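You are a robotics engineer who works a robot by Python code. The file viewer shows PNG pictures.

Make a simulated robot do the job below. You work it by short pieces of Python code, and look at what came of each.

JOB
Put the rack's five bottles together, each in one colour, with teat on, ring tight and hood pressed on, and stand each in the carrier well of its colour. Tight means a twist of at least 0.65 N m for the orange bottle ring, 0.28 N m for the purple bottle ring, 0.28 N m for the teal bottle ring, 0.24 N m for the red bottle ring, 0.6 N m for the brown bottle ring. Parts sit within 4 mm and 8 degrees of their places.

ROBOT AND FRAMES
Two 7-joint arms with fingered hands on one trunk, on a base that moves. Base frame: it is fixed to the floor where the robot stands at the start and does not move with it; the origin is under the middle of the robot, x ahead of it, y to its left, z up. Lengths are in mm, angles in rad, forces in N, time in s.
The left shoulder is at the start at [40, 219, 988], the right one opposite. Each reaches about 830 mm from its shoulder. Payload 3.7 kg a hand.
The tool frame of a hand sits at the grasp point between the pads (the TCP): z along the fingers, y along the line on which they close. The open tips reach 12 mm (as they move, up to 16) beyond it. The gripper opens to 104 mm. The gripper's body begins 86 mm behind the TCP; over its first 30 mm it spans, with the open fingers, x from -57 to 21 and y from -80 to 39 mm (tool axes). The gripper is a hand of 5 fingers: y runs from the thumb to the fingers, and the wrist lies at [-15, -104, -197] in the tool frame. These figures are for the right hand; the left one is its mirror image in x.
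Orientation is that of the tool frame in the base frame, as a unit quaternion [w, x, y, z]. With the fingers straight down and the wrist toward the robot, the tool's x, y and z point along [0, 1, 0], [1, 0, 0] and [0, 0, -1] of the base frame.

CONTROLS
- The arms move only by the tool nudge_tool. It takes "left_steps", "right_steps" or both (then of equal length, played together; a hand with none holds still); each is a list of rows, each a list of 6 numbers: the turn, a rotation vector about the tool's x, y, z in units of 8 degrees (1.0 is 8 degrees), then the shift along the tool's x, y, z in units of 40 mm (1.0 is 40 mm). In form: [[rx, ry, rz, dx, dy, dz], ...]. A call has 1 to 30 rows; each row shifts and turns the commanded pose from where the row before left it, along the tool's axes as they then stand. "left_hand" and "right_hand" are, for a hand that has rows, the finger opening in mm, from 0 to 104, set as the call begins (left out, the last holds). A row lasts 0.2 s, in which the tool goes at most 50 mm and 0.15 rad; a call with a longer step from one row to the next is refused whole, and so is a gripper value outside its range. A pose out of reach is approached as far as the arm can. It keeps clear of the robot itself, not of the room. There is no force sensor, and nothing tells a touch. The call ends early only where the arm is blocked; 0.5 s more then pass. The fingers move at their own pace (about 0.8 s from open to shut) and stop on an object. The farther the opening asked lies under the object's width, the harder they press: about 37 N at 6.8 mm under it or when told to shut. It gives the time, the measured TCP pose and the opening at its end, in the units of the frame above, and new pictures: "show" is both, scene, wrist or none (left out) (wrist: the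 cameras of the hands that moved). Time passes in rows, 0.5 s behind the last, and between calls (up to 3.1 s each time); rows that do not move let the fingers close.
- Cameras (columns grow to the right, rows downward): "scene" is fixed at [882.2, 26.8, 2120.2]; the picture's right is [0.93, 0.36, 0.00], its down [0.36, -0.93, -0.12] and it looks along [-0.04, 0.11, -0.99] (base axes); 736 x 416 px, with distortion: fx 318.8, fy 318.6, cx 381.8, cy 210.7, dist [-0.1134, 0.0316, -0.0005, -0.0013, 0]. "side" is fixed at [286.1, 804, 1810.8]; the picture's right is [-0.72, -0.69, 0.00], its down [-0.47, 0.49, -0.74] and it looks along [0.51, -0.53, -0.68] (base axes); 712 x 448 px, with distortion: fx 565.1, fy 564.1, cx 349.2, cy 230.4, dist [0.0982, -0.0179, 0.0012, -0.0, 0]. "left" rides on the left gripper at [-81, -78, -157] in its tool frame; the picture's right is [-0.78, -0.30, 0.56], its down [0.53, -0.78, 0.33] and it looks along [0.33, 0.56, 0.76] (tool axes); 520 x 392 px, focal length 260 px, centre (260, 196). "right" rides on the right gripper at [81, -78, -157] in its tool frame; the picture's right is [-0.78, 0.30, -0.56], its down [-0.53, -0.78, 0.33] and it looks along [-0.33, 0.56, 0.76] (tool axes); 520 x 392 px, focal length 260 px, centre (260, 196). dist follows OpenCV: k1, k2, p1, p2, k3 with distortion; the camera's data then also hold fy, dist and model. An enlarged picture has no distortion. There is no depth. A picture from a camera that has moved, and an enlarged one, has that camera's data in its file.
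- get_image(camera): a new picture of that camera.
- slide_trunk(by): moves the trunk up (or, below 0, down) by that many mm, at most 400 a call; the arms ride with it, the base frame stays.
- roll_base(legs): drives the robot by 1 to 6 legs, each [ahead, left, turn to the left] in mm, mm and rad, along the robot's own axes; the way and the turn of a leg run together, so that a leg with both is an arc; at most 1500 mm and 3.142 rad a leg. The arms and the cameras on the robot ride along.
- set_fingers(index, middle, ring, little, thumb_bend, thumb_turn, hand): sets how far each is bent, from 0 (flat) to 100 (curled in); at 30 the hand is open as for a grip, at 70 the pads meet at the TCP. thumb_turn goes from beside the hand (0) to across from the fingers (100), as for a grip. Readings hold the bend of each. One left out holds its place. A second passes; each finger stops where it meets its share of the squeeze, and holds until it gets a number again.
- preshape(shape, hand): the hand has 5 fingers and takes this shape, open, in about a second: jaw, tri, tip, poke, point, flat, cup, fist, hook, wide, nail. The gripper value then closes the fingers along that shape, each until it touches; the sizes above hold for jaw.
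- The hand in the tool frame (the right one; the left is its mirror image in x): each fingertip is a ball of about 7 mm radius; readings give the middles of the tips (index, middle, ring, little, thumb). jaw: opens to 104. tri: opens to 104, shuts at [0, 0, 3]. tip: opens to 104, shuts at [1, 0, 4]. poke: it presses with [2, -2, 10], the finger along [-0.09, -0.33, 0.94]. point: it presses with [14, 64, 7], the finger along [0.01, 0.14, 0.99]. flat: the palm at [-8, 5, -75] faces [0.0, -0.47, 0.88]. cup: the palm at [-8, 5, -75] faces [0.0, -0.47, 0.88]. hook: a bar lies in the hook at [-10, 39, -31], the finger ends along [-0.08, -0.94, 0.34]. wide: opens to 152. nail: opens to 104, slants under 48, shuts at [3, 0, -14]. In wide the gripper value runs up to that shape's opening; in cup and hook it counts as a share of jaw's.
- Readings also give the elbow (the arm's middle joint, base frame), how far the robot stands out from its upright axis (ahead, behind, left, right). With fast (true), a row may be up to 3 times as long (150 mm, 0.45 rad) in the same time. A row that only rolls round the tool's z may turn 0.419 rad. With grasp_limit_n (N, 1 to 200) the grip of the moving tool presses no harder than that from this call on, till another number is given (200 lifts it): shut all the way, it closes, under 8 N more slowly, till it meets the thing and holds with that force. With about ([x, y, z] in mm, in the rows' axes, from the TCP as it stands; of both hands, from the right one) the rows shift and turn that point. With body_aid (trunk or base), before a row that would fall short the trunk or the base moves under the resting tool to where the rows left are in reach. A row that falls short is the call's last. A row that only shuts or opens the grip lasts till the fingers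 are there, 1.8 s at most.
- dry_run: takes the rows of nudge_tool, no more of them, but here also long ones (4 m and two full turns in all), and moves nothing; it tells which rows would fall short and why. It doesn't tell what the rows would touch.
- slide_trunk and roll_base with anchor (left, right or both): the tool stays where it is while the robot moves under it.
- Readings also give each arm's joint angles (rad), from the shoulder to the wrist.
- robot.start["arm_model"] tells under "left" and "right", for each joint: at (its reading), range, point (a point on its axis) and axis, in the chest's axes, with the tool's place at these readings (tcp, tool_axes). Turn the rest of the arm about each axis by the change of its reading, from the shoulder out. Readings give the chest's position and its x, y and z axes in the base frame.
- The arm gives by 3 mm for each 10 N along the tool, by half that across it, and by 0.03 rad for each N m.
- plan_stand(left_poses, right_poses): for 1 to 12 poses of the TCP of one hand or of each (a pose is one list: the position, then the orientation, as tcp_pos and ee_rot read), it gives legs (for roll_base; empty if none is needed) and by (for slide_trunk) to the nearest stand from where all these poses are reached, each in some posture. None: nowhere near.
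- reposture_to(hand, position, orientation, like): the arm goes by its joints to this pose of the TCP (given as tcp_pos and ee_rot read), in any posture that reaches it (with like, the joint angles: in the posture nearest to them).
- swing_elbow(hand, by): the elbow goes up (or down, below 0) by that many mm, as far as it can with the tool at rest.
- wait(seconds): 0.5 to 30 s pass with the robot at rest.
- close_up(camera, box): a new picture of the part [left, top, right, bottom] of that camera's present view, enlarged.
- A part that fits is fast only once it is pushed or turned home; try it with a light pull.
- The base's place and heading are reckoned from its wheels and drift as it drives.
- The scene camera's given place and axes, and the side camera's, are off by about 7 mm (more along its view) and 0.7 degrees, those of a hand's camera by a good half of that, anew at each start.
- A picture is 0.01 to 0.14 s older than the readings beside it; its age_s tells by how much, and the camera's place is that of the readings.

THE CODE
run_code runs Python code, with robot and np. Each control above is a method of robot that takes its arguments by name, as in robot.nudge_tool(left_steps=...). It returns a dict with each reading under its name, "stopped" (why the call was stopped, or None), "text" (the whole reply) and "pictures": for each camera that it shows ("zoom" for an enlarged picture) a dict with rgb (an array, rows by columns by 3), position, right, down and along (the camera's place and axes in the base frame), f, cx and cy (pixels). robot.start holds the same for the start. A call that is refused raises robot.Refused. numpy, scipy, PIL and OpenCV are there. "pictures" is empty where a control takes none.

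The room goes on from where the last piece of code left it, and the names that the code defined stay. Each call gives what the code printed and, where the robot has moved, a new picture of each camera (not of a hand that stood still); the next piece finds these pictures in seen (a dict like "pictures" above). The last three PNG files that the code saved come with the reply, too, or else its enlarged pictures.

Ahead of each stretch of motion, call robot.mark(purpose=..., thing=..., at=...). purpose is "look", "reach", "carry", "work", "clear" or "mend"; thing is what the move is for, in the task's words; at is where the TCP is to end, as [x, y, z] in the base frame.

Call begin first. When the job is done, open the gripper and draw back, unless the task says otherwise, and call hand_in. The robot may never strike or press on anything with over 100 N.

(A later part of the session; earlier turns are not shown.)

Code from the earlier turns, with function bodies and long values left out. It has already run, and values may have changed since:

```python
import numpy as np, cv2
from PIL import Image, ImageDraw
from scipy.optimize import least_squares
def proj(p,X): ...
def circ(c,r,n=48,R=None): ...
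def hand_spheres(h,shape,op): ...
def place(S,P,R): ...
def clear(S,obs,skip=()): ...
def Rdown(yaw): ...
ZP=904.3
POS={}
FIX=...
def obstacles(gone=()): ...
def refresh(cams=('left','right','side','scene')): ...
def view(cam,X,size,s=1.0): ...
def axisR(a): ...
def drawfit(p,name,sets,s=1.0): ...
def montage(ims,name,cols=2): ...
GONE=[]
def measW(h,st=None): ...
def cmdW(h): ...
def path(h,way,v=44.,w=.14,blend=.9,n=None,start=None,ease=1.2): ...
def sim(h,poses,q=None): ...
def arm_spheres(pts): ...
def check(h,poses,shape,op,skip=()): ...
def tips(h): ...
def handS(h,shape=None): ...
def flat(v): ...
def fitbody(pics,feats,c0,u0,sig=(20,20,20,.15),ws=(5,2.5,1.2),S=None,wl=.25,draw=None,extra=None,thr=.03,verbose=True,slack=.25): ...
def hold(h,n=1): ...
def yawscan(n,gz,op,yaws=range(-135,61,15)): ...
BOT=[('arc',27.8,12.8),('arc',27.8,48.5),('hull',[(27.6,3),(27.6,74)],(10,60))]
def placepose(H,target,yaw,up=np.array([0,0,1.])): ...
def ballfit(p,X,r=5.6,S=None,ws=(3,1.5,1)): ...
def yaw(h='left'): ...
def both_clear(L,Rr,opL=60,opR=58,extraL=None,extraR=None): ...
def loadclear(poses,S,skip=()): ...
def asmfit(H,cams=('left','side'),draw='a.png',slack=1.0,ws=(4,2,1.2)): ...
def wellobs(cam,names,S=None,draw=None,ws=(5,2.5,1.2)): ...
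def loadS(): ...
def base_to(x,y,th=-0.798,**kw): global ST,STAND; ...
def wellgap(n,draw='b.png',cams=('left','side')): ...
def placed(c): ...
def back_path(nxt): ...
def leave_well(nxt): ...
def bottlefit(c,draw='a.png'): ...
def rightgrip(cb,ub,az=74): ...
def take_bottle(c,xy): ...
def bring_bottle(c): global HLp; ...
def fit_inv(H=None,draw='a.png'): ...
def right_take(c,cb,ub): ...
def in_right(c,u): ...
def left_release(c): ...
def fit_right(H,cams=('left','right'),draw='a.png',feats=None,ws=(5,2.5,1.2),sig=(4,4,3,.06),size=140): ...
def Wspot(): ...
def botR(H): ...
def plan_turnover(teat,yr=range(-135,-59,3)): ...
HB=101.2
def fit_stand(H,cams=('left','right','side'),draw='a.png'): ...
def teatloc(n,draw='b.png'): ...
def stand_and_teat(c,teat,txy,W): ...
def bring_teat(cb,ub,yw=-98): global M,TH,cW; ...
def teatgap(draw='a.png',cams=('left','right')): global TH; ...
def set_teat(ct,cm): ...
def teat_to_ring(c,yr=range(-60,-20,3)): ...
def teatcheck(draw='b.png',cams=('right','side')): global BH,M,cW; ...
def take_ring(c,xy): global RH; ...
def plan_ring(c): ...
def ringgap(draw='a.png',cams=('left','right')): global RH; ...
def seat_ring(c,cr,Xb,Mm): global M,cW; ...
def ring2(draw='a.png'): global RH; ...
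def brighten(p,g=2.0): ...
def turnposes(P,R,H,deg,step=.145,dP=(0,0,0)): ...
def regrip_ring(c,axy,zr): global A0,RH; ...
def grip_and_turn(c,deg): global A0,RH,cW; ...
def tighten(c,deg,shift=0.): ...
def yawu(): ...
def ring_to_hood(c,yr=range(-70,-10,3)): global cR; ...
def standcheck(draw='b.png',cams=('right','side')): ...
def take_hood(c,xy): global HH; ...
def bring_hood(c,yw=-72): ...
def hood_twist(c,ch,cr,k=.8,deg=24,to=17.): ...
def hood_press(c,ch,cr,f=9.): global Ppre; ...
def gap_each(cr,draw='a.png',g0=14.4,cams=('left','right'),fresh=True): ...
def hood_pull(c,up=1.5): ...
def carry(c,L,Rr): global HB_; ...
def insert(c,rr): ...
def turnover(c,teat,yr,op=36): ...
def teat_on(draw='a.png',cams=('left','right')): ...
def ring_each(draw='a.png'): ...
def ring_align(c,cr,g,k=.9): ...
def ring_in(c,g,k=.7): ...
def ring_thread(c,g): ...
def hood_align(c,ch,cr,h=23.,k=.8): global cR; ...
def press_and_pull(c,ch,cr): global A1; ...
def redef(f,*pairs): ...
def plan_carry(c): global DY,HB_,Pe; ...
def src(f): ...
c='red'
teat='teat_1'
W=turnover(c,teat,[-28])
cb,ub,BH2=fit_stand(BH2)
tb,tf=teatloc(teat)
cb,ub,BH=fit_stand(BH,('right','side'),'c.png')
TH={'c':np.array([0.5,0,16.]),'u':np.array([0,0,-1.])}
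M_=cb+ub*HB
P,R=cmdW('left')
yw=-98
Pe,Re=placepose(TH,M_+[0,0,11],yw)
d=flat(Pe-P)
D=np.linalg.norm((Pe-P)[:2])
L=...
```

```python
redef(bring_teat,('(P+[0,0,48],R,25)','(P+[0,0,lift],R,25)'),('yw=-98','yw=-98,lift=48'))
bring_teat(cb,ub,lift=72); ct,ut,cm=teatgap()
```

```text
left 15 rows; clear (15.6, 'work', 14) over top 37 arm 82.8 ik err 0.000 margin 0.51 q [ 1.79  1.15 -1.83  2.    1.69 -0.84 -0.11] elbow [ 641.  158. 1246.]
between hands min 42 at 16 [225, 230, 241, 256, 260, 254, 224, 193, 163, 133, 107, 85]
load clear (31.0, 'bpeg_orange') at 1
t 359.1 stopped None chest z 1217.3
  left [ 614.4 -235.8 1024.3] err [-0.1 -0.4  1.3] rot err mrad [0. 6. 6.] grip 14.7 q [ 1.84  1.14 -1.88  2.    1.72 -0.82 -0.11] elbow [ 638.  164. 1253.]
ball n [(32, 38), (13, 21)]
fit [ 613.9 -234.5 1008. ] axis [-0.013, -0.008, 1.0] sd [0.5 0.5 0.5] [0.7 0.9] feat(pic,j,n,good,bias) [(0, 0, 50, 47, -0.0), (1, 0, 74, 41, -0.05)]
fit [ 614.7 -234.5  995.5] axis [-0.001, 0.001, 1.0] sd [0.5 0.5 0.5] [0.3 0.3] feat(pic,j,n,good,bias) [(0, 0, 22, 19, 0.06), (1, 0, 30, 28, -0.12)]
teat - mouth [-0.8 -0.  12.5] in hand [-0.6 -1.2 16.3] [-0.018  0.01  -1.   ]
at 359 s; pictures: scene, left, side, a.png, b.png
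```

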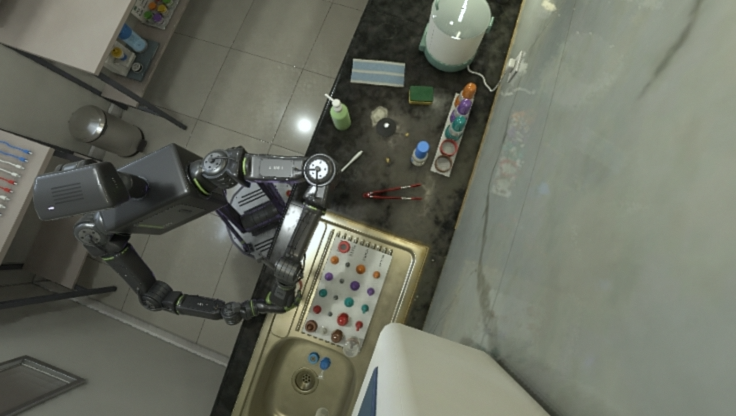

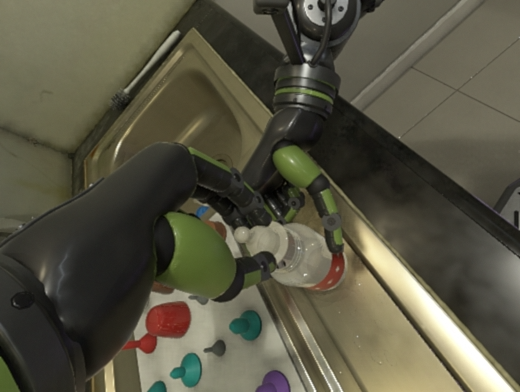

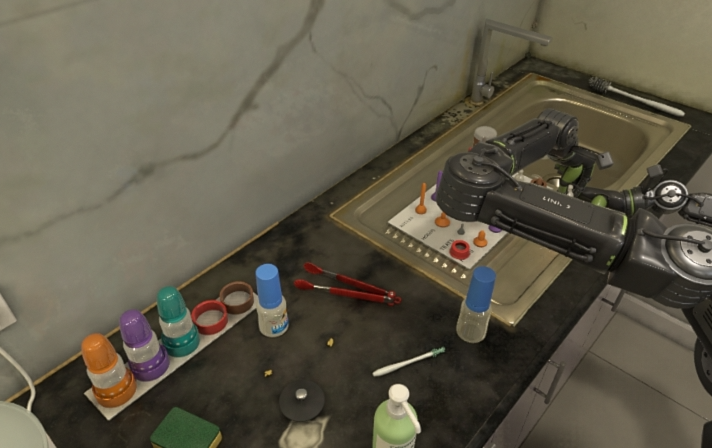

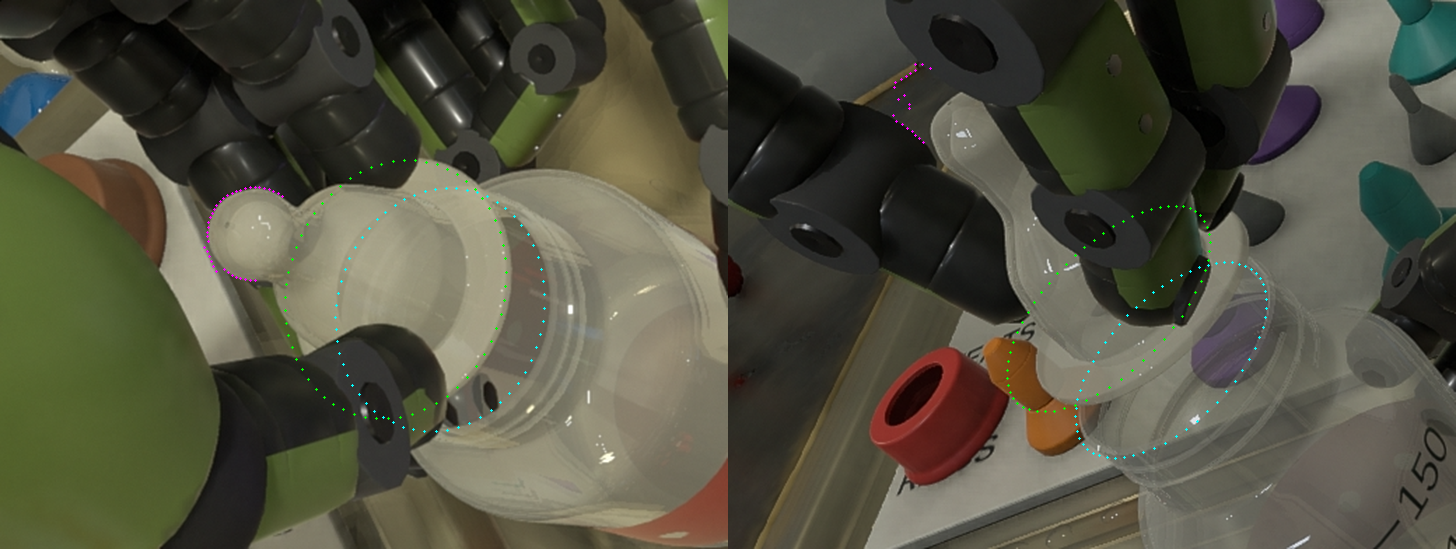

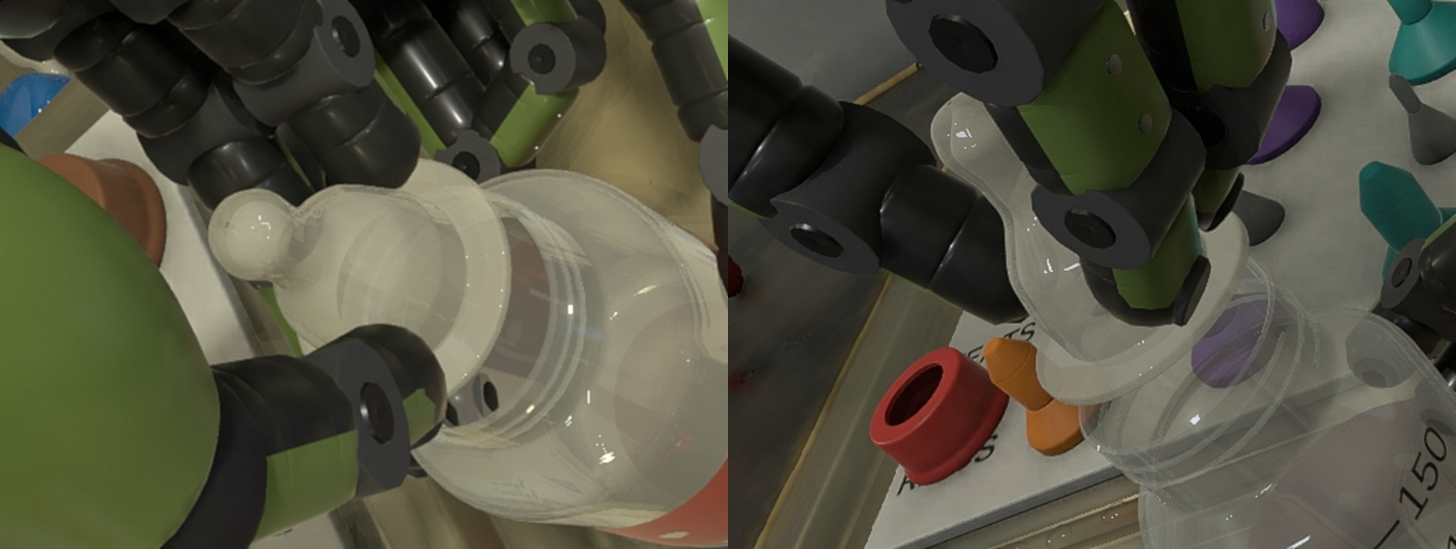

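```python
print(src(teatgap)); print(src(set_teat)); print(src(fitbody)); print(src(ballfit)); print(tips('left')[[0,1,4]].tolist())
```

```text
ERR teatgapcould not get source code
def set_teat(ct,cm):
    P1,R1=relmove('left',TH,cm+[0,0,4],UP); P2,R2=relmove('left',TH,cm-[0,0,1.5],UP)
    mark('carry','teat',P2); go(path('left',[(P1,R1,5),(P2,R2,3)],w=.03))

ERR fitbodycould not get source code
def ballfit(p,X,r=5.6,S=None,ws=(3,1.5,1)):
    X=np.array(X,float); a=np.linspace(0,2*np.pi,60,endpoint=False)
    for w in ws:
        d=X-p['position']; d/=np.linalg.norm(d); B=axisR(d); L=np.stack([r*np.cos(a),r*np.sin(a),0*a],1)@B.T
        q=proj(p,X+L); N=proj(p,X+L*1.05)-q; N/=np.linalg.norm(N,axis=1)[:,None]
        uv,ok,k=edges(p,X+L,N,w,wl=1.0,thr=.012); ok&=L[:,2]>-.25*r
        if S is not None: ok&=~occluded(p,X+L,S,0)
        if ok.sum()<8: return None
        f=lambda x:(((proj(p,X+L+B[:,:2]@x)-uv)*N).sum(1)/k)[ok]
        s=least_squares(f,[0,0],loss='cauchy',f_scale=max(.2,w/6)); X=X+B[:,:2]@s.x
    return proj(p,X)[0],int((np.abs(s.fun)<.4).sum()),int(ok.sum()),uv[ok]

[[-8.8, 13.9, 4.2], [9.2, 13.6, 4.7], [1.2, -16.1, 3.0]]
at 359 s; pictures: none, as the robot has not moved
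```

```python
refresh(['left','right']); P,R=measW('left'); S=np.vstack([handS('left'),handS('right')])
c0=ct.copy(); u0=np.array([0,0,1.])
pics=[view(cam,c0+u0*5,75,1.4) for cam in ('left','right')]
dl=c0+u0*33-pics[0]['position']; dl/=np.linalg.norm(dl)
res=[]
bl=ballfit(pics[0],c0+u0*33,S=S,ws=(3,2,1.2))
for s in np.arange(-4,9,1.):
    b=ballfit(pics[1],c0+u0*33+dl*s,S=S,ws=(2,1.5,1)); print(s,None if b is None else (b[0].round(1),b[1],b[2]))
print(dl)
Image.fromarray(np.hstack([p['rgb'] for p in pics])).save('a.png')
```

```text
-4.0 (array([170.5, 130.4]), 18, 35)
-3.0 (array([175.1, 129.1]), 22, 35)
-2.0 (array([179.1, 127. ]), 21, 34)
-1.0 (array([197.2, 138.5]), 20, 35)
0.0 (array([205.5, 142.1]), 20, 35)
1.0 (array([215.3, 138. ]), 23, 30)
2.0 (array([229.5, 129.8]), 16, 25)
3.0 (array([254.5, 130.1]), 19, 21)
4.0 (array([254.3, 130.2]), 19, 21)
5.0 (array([254.3, 130.2]), 19, 21)
6.0 (array([254.2, 130.2]), 19, 21)
7.0 (array([254.1, 130.2]), 19, 21)
8.0 (array([259.1, 132.7]), 14, 20)
[ 0.397 -0.503 -0.768]
at 359 s; pictures: a.png
```

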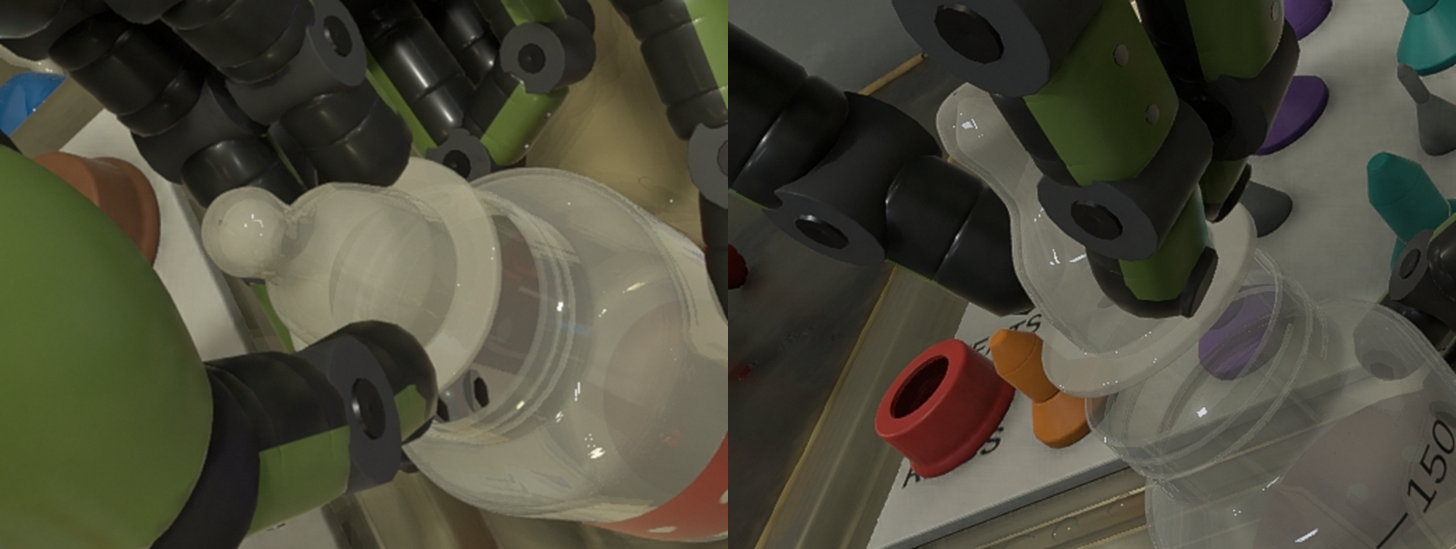

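```python
def teatfit2(c,u,draw='a.png'):
    S=np.vstack([handS('left'),handS('right')])
    pics=[view(cam,c+u*5,75,1.4) for cam in ('left','right')]; bs=[ballfit(p,c+u*33,S=S,ws=(2,1.5,1)) for p in pics]
    good=[(p,b[0]) for p,b in zip(pics,bs) if b and b[1]>=.8*b[2] and b[1]>=15]; print([b and b[1:3] for b in bs])
    extra=lambda c,R:np.concatenate([(proj(p,c+R[:,2]*33)[0]-uv)*((c-p['position'])@p['along'])/p['f']/.35 for p,uv in good]) if good else []
    St=np.vstack([S,[[*(c+u*z),r] for z,r in ((9,11),(16,10),(26,6),(33,6))]])
    ct,ut=fitbody(pics,[('hull',[(17.9,0),(17.9,2)])],c,u,sig=(3,3,3,.06),S=St,ws=(2,1.5,1),wl=1.,thr=.012,extra=extra,slack=.6)
    montage([drawfit(p,None,[(proj(p,circ(cm,17.6,60)),(0,255,255)),(proj(p,circ(ct,17.9,60) if False else ct+(circ(np.zeros(3),17.9,60))@axisR(ut).T),(0,255,0))]+([(b[3],(255,0,255))] if b else [])) for p,b in zip(pics,bs)],draw)
    P,R=measW('left'); H={'c':R.T@(ct-P),'u':R.T@ut}; print('teat - mouth',(ct-cm).round(1),'in hand',H['c'].round(1),H['u'].round(3)); return ct,ut,H
ct2,ut2,H2=teatfit2(ct+dl*4.5,u0)
```

```text
[(32, 38), (19, 21)]
fit [ 615.1 -237.  1004.4] axis [0.027, -0.019, 0.999] sd [0.4 0.4 0.2] [0.5 0.7] feat(pic,j,n,good,bias) [(0, 0, 49, 46, 0.02), (1, 0, 77, 68, 0.01)]
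teat - mouth [ 0.4 -2.5  8.9] in hand [ 1.   1.1 19.9] [ 0.024  0.015 -1.   ]
at 359 s; pictures: a.png
```

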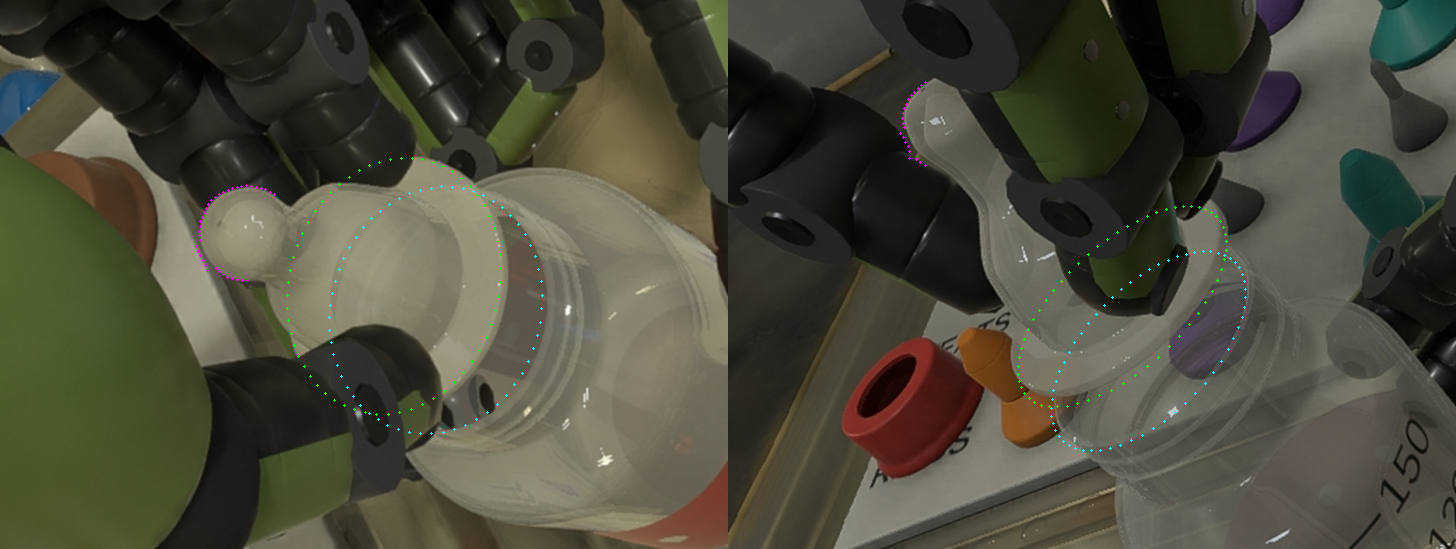

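```python
def teatdraw(ct,ut,fn='a.png',size=52):
    pics=[view(cam,ct+ut*5,size,1.4) for cam in ('left','right')]
    C=lambda r,z:ct+(circ(np.array([0,0,z]),r,60))@axisR(ut).T
    montage([drawfit(p,None,[(proj(p,C(17.9,0)),(0,255,0)),(proj(p,C(17.9,2)),(255,255,0)),(proj(p,circ(cm,17.6,60)),(0,255,255))]) for p in pics],fn)
teatdraw(ct2,ut2)
pl=view('left',ct2,75,1.4)
for dd in (pl['right']*.7,pl['right']*1.2):
    a=teatfit2(ct2+dd,u0,'b.png')
teatdraw(a[0],a[1],'b.png')
```

```text
[(33, 38), (19, 21)]
fit [ 615.1 -237.1 1004.4] axis [0.027, -0.018, 0.999] sd [0.4 0.4 0.2] [0.6 0.7] feat(pic,j,n,good,bias) [(0, 0, 48, 43, 0.03), (1, 0, 76, 68, 0.01)]
teat - mouth [ 0.3 -2.6  8.9] in hand [ 1.   1.2 19.9] [ 0.024  0.014 -1.   ]
[(33, 38), (18, 20)]
fit [ 615.  -237.1 1004.4] axis [0.031, -0.017, 0.999] sd [0.4 0.4 0.3] [0.6 0.8] feat(pic,j,n,good,bias) [(0, 0, 48, 45, 0.02), (1, 0, 75, 64, -0.0)]
teat - mouth [ 0.3 -2.6  8.8] in hand [ 0.9  1.2 19.9] [ 0.027  0.013 -1.   ]
at 359 s; pictures: a.png, b.png
```

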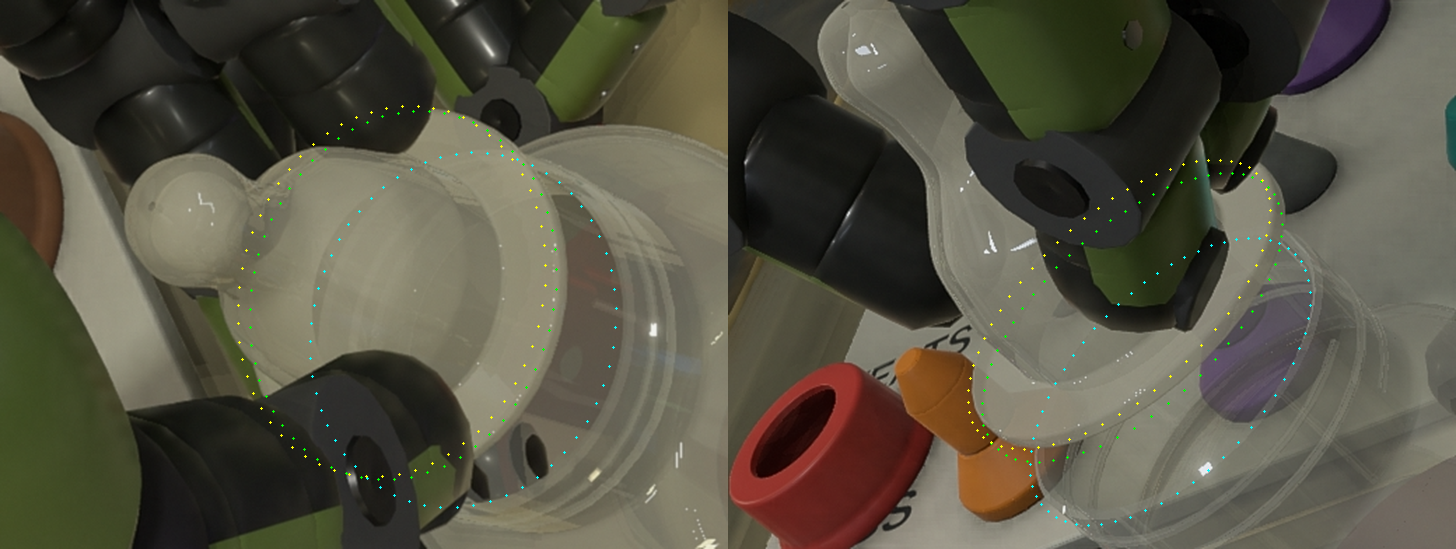

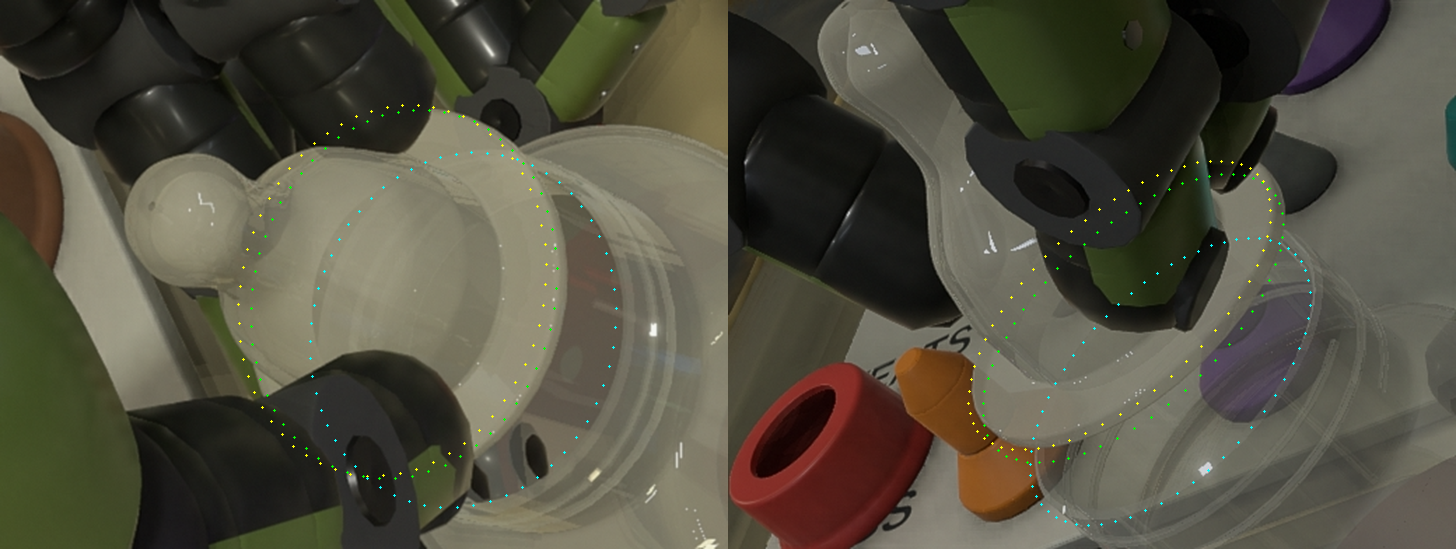

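```python
pics=[view(cam,ct2+ut2*5,52,1.4) for cam in ('left','right')]
ptsL0=np.array([(566,290),(561,215),(547,180),(546,365),(521,405),(492,434)],float); ptsL2=np.array([(442,110)],float)
ptsR0=np.array([(1040,447),(1100,432),(1150,403),(1200,360),(1250,297),(1279,235)],float)-[728,0]; ptsR2=np.array([(972,388),(1255,164)],float)-[728,0]
S=np.vstack([handS('left'),handS('right')])
bs=[ballfit(p,ct2+ut2*33,S=S,ws=(2,1.5,1)) for p in pics]
def f(x):
    c_=x[:3]; u_=np.r_[x[3:5],1]; u_/=np.linalg.norm(u_); A=axisR(u_); out=[]
    for p,pts,z in ((pics[0],ptsL0,0),(pics[0],ptsL2,2),(pics[1],ptsR0,0),(pics[1],ptsR2,2)):
        q=proj(p,c_+circ(np.array([0,0,z]),17.9,1440)@A.T)
        out+=[np.linalg.norm(q-t,axis=1).min() for t in pts]
    for p,b in zip(pics,bs):
        if b: out+=list(proj(p,c_+u_*33)[0]-b[0])
    return np.array(out)
s=least_squares(f,np.r_[ct2+[0,0,1],0,0],diff_step=None,x_scale=[1,1,1,.02,.02],method='trf'); print(s.x.round(3),s.fun.round(1))
c3=s.x[:3]; u3=np.r_[s.x[3:],1]; u3/=np.linalg.norm(u3); print(c3-cm)
teatdraw(c3,u3)
```

```text
[ 614.441 -237.069 1004.769    0.058    0.001] [  7.9   9.5   8.6   6.3   3.8   0.9   5.6  15.1   8.8   5.9   4.5   3.2   1.6   5.2   9.9 -10.3   7.4  -9.    3.2]
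[-0.292 -2.569  9.23 ]
at 359 s; pictures: a.png
```

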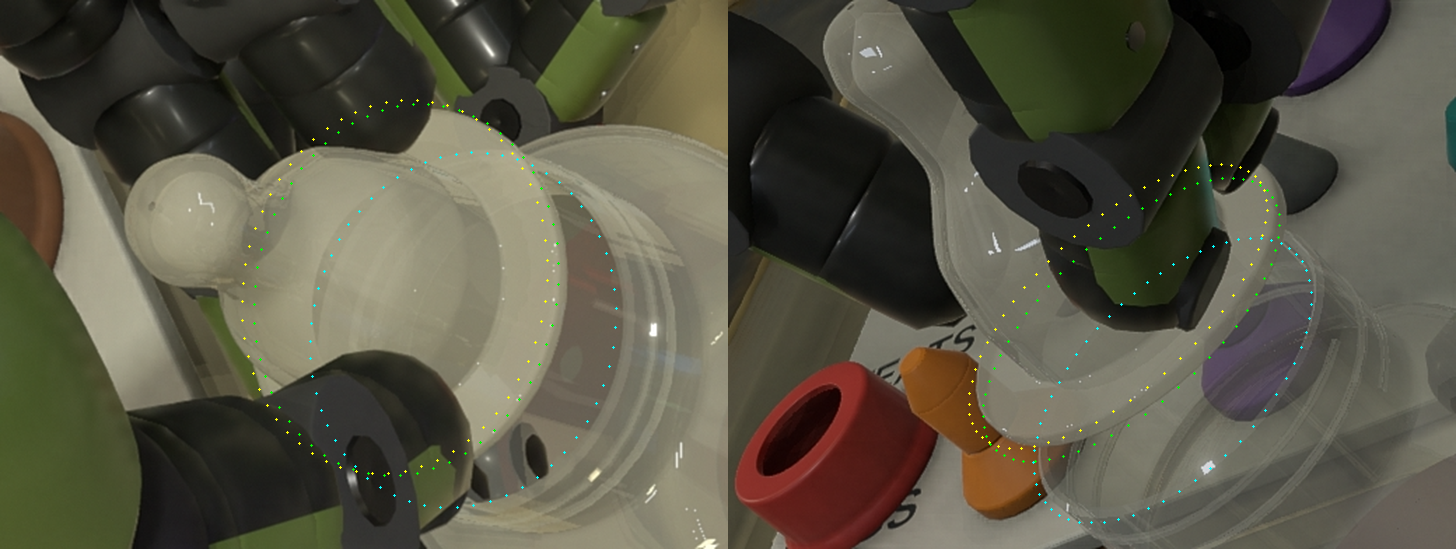

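```python
def f2(x,wb=0):
    c_=ct2+x[:3]; u_=np.r_[x[3:5]/20,1]; u_/=np.linalg.norm(u_); A=axisR(u_); out=[]
    for p,pts,z in ((pics[0],ptsL0,0),(pics[0],ptsL2,2),(pics[1],ptsR0,0),(pics[1],ptsR2,2)):
        q=proj(p,c_+circ(np.array([0,0,z]),17.9,360)@A.T)
        for t in pts:
            i=np.linalg.norm(q-t,axis=1).argmin(); tg=q[(i+1)%360]-q[i-1]; tg/=np.linalg.norm(tg); out.append((t-q[i])@[tg[1],-tg[0]])
    if wb:
        for p,b in zip(pics,bs):
            if b: out+=list((proj(p,c_+u_*33)[0]-b[0])*wb)
    return np.array(out)
rng=np.random.default_rng(0)
for wb in (0,1):
    best=min((least_squares(f2,rng.normal(0,1.5,5),args=(wb,),diff_step=None) for i in range(25)),key=lambda s:s.cost)
    print(wb,best.x.round(2),best.fun.round(1),(ct2+best.x[:3]-cm).round(1))
    if wb==0: x0=best.x
print([b and (b[0].round(),b[1:3]) for b in bs])
def tri2(pics,uvs):
    r=least_squares(lambda X:np.concatenate([proj(p,X)[0]-uv for p,uv in zip(pics,uvs)]),ct2+[0,0,33]); return r.x,r.fun
Xb,fb=tri2(pics,[b[0] for b in bs]); c3=ct2+x0[:3]; u3=np.r_[x0[3:]/20,1]; u3/=np.linalg.norm(u3); print('ball-flange',Xb-c3,np.linalg.norm(Xb-c3),fb,u3*33)
teatdraw(c3,u3)
```

```text
0 [-0.85 -0.15  0.07  2.04  0.76] [ -6.8  -9.5  -8.8  -3.7  -0.7   2.2   6.7  13.6   4.1  -0.2  -1.9  -1.6  -3.   -1.1 -11. ] [-0.5 -2.7  9. ]
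1 [-0.65 -0.03  0.34  1.16  0.03] [ -7.9  -9.5  -8.6  -6.2  -3.8  -0.8   5.5  15.1   8.8   5.9   4.5   3.2  -1.7   5.3  -9.9 -10.3   7.4  -9.    3.2] [-0.3 -2.6  9.2]
[(array([189., 218.]), (37, 38)), (array([158.,  58.]), (16, 18))]
ball-flange [ 1.727 -0.545 32.75 ] 32.80013508967366 [-6.732 -0.719 -0.593  6.642] [ 3.349  1.241 32.806]
at 359 s; pictures: a.png
```

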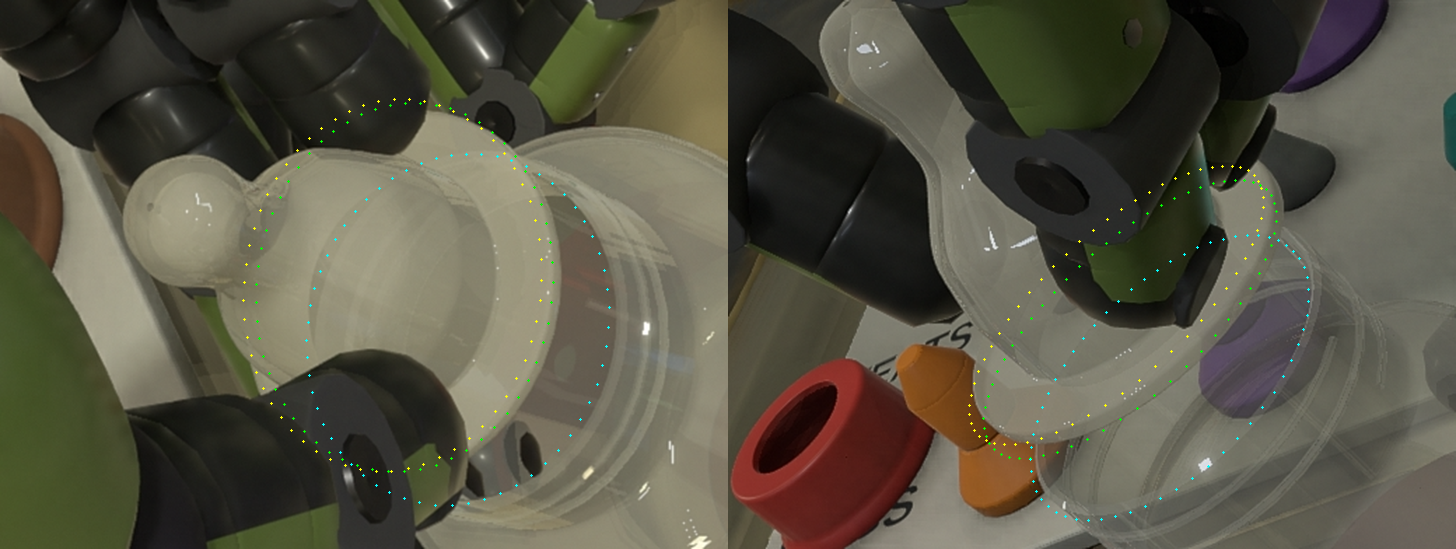

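```python
TH=H2; ct=ct2
set_teat(ct,cm); M=cm.copy()
refresh(['left','right']); P,R=measW('left'); ct,ut,H3=teatfit2(P+R@TH['c'],R@TH['u'])
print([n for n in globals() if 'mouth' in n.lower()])
```

```text
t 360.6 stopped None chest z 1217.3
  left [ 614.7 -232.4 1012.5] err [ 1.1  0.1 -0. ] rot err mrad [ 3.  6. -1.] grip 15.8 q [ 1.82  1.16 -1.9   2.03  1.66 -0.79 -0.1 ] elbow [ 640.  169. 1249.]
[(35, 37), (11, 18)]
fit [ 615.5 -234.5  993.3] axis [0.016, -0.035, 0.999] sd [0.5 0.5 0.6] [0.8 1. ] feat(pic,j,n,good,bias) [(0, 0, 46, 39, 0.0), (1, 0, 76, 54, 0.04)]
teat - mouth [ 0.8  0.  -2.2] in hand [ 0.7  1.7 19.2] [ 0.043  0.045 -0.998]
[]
at 361 s; pictures: scene, left, side, a.png
```

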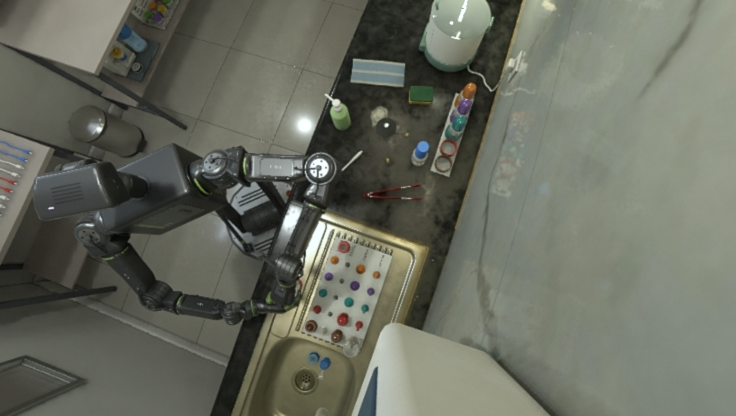

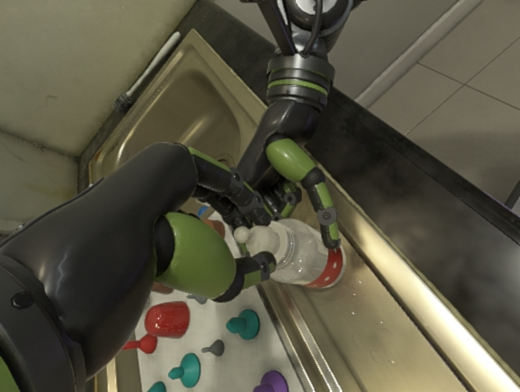

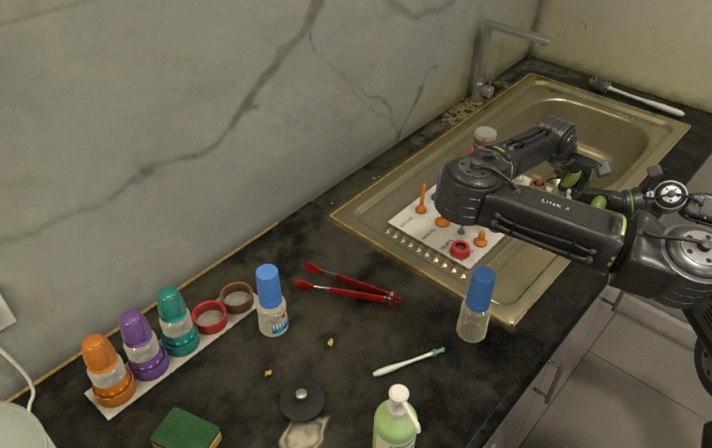

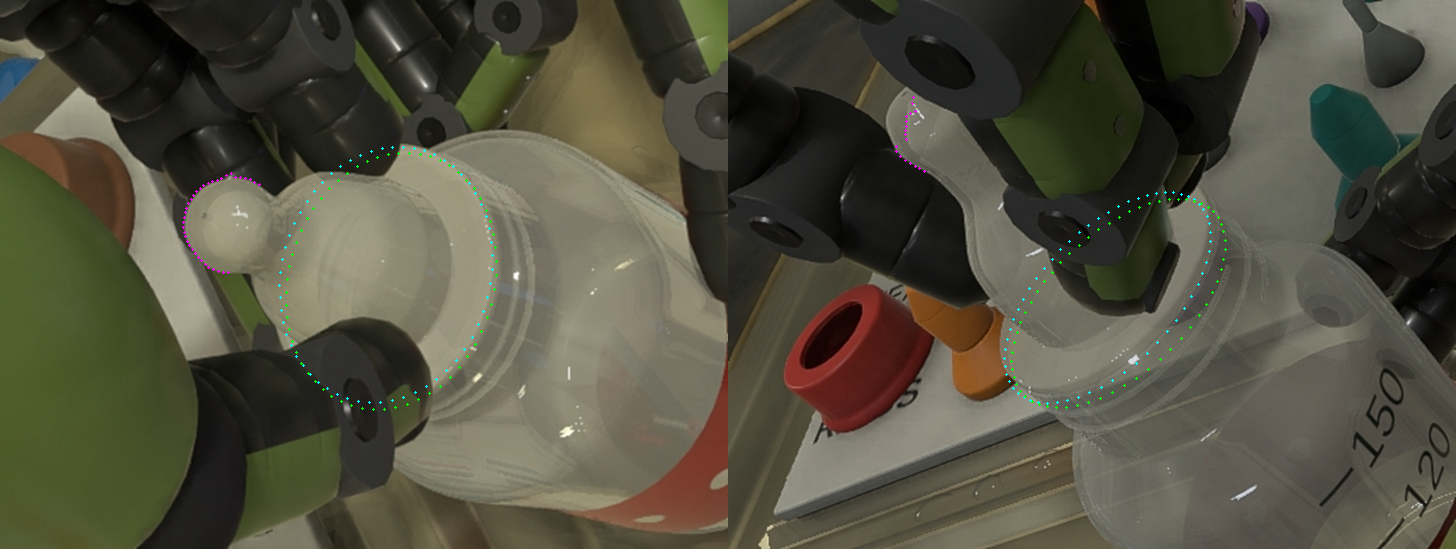

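```python
ct,ut,H3=teatfit2(cm+[0,0,0.3],np.array([0,0,1.]),'b.png')
pics=[view(cam,cm+[0,0,2],52,1.4) for cam in ('left','right')]
Image.fromarray(np.hstack([p['rgb'] for p in pics])).save('a.png')
yawscan('ring_red',16,53,range(-135,31,10))
```

```text
[(36, 37), (20, 20)]
fit [ 615.3 -234.8  995.2] axis [0.01, 0.004, 1.0] sd [0.4 0.4 0.3] [0.6 0.7] feat(pic,j,n,good,bias) [(0, 0, 46, 45, 0.0), (1, 0, 72, 58, -0.03)]
teat - mouth [ 0.6 -0.3 -0.3] in hand [ 0.6  2.1 17.4] [ 0.033  0.007 -0.999]
ring_red [(-135, 5), (-125, -3), (-115, -6), (-105, -3), (-95, 0), (-85, 0), (-75, 5), (-65, 8), (-55, 12), (-45, 13), (-35, 14), (-25, 18), (-15, 24), (-5, 29), (5, 35), (15, 29), (25, 24)]
at 361 s; pictures: b.png, a.png
```

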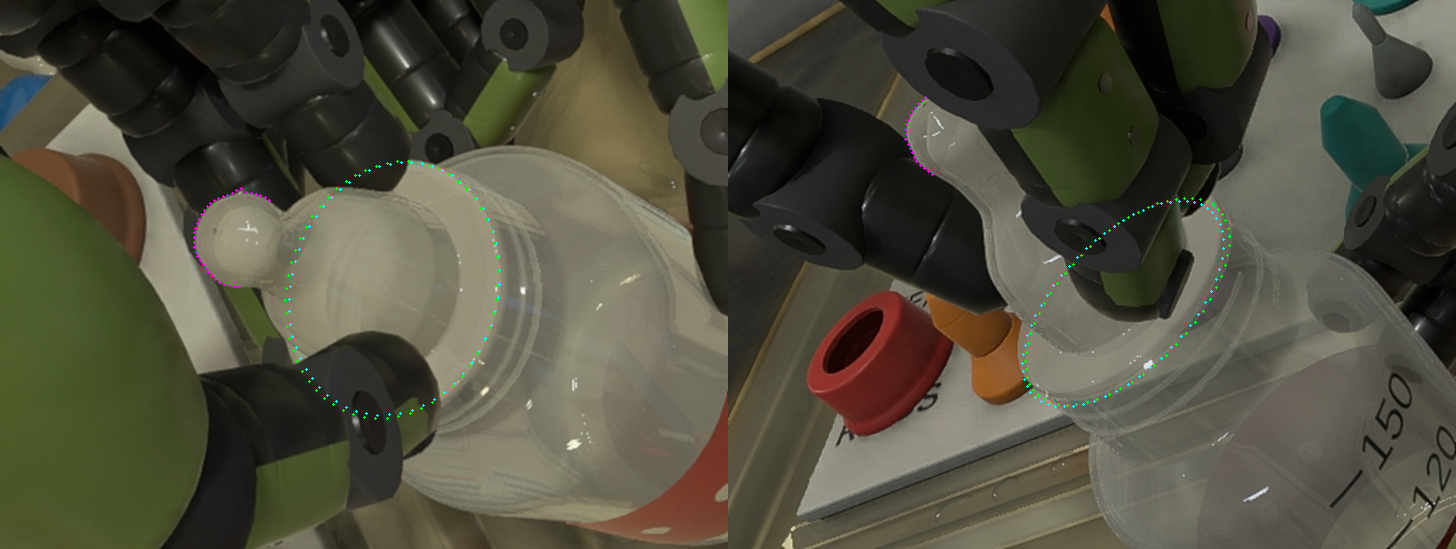

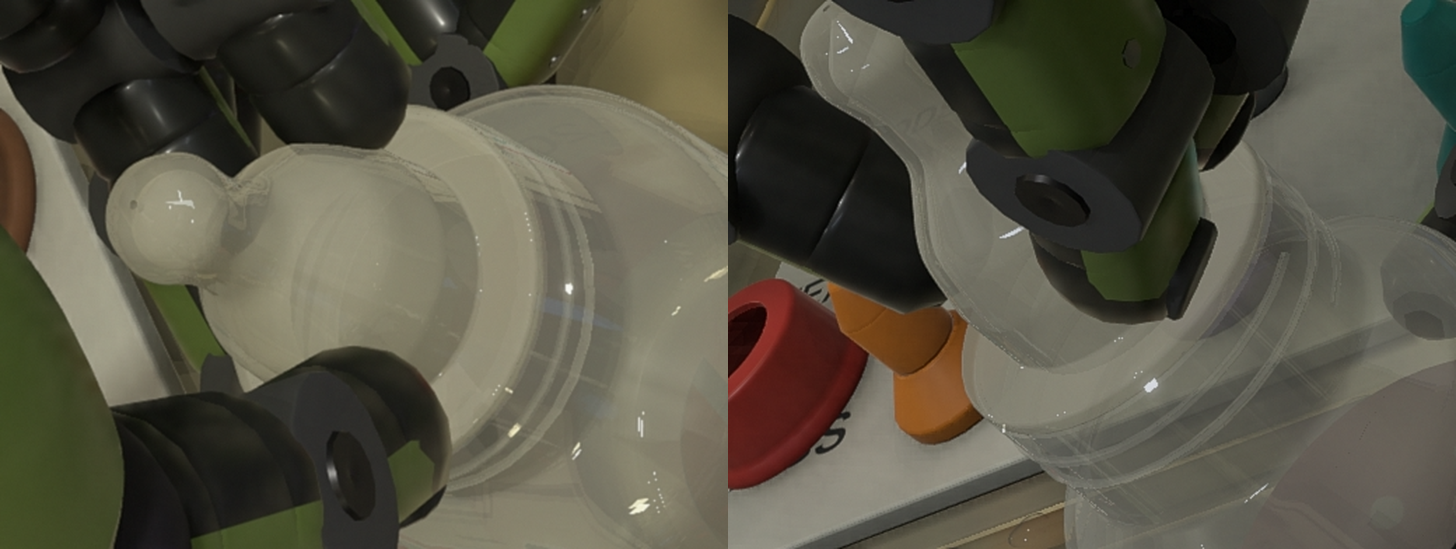

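```python
P,R=cmdW('left'); P=P+[0,0,44]; n='ring_red'
for y in (-45,-35,-25):
    T=np.r_[POS[n],968.]; d=flat(T-P); D=np.linalg.norm((T-P)[:2]); y0=yaw()
    L=[(P,R)]+path('left',[(P+d*min(D*.55,70)+[0,0,3],Rdown(y0+(y-y0)*.5)),(np.r_[T[:2]-d[:2]*4,1020],Rdown(y)),(T,Rdown(y),22),(np.r_[POS[n],ZP+16],Rdown(y),20)],v=30,w=.13,blend=1.8,start=(P,R))
    print(y); check('left',L[1:],'tri',53,skip=[n]); both_clear(L,None,53,48)
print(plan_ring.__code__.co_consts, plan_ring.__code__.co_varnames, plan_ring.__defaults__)
```

```text
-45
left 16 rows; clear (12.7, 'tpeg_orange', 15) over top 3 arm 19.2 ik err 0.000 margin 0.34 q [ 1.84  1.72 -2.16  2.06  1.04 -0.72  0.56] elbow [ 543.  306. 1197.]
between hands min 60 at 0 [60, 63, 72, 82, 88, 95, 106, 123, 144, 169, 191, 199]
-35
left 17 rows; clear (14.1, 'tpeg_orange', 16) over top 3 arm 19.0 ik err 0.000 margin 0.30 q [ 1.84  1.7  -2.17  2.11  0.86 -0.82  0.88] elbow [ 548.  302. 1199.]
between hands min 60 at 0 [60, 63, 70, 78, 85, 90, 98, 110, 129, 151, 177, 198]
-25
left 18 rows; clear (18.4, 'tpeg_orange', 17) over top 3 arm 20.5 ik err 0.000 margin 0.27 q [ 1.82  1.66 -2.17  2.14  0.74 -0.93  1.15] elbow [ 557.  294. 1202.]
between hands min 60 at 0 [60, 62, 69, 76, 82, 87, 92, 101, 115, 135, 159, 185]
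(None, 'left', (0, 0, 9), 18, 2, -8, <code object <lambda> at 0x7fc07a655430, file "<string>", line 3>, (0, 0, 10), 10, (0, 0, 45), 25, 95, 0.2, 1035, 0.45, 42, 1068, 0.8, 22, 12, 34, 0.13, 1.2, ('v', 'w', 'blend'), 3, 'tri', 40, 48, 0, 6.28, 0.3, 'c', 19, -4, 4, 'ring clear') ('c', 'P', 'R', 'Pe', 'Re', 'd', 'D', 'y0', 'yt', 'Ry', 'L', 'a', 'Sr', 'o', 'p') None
at 361 s; pictures: none, as the robot has not moved
```

```python
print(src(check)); print(FIX)
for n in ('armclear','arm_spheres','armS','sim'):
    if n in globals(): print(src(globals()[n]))
```

```text
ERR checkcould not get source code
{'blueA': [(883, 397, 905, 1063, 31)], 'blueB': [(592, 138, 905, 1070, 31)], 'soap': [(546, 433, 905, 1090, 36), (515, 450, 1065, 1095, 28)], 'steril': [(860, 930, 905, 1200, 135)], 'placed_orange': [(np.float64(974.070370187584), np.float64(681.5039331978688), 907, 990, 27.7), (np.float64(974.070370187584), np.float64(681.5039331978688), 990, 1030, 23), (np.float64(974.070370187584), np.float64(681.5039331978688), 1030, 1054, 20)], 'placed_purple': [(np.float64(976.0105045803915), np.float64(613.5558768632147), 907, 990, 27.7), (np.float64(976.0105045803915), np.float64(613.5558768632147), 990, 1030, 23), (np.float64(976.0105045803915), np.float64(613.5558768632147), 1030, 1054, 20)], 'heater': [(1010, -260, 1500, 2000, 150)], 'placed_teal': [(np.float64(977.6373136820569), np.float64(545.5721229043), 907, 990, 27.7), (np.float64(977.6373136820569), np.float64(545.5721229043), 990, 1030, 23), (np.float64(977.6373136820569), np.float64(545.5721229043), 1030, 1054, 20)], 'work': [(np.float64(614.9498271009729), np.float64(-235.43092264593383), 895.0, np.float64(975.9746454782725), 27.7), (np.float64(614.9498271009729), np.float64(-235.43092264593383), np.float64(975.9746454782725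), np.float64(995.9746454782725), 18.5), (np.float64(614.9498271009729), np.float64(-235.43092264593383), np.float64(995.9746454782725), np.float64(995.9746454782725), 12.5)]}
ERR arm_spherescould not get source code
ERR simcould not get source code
at 361 s; pictures: none, as the robot has not moved
```

```python
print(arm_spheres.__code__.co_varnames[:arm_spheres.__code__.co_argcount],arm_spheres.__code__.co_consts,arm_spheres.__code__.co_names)
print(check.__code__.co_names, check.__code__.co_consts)
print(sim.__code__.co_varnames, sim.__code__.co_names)
x=sim('left',hold('left',1))[0]; print(x)
```

```text
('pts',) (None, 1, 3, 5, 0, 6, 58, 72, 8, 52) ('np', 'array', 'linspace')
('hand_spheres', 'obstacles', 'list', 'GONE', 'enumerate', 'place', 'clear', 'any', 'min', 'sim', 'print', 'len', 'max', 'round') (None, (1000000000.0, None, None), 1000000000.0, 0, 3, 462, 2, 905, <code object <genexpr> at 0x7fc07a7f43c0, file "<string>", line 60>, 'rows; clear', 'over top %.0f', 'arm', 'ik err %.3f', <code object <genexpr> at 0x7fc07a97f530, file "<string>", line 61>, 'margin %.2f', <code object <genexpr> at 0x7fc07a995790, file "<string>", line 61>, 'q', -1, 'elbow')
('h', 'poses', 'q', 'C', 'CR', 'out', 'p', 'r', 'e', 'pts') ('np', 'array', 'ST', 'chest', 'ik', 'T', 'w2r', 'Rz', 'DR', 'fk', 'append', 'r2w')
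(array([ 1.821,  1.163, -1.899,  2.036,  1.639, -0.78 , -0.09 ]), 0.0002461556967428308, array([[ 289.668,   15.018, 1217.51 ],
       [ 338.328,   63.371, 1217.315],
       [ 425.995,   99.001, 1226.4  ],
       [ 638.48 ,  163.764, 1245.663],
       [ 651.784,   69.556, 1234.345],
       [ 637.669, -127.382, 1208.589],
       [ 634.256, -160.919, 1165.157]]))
at 361 s; pictures: none, as the robot has not moved
```

```python
rxy=teat_to_ring(c,[-33])
p,r=cmdW('left'); G=np.r_[rxy,ZP+16]; L=path('left',[(G+[0,0,26],r,18),(G,r,12)]); check('left',L,'tri',53,skip=['ring_'+c])
pts=sim('left',hold('left',1))[0][2]; A=arm_spheres(pts); print(A.round().tolist())
pv=view('side',np.array([600,140,1100.]),520,1.4)
ov=[]
for s_ in A[-9:]:
    d_=s_[:3]-pv['position']; d_/=np.linalg.norm(d_); ov.append((proj(pv,s_[:3]+circ(np.zeros(3),s_[3],40)@axisR(d_).T),(0,255,0)))
drawfit(pv,'b.png',ov);
```

```text
ring_red yaw -33 clear 14.7
left 15 rows; clear (12.7, 'work', 2) over top 52 arm 52.7 ik err 0.001 margin 0.29 q [ 1.88  1.74 -2.03  2.16  0.98 -0.98  0.81] elbow [ 541.  308. 1197.]
between hands min 63 at 0 [63, 70, 77, 84, 89, 96, 106, 122, 144, 168, 192, 205]
t 366.1 stopped None chest z 1219.3
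  left [738.4 -30.  967.7] err [ 1.9 -0.6 -0.3] rot err mrad [-2. -1. -0.] grip 52.7 q [ 1.83  1.73 -2.    2.15  0.98 -0.96  0.82] elbow [ 543.  312. 1202.]
  right [ 611.9 -238.1  947.1] err [-0.3  0.5  1.2] rot err mrad [-4.  1.  5.] grip 44.1 q [ 0.85  0.17 -1.19  1.34 -1.46  0.5  -2.71] elbow [ 172. -438. 1016.]
[[9.1, 31.8, 4.0], [-8.3, 32.2, 3.5], [0.1, -30.8, 3.5]]
Rred [734.1 -30.  924.3] vs map [-2.4 -0.6] good 0.92
left 5 rows; clear (14.9, 'tpeg_orange', 4) over top 3 arm 20.5 ik err 0.001 margin 0.36 q [ 1.76  1.68 -2.12  2.12  0.81 -0.83  0.97] elbow [ 552.  300. 1204.]
[[338.0, 65.0, 1219.0, 58.0], [379.0, 114.0, 1216.0, 58.0], [420.0, 163.0, 1212.0, 58.0], [461.0, 211.0, 1209.0, 58.0], [502.0, 260.0, 1206.0, 58.0], [543.0, 308.0, 1202.0, 58.0], [543.0, 308.0, 1202.0, 72.0], [543.0, 308.0, 1202.0, 52.0], [559.0, 270.0, 1197.0, 52.0], [576.0, 232.0, 1192.0, 52.0], [592.0, 193.0, 1186.0, 52.0], [608.0, 155.0, 1181.0, 52.0], [624.0, 117.0, 1176.0, 52.0], [641.0, 78.0, 1171.0, 52.0], [657.0, 40.0, 1165.0, 52.0]]
at 366 s; pictures: scene, right, left, side, a.png, b.png
```

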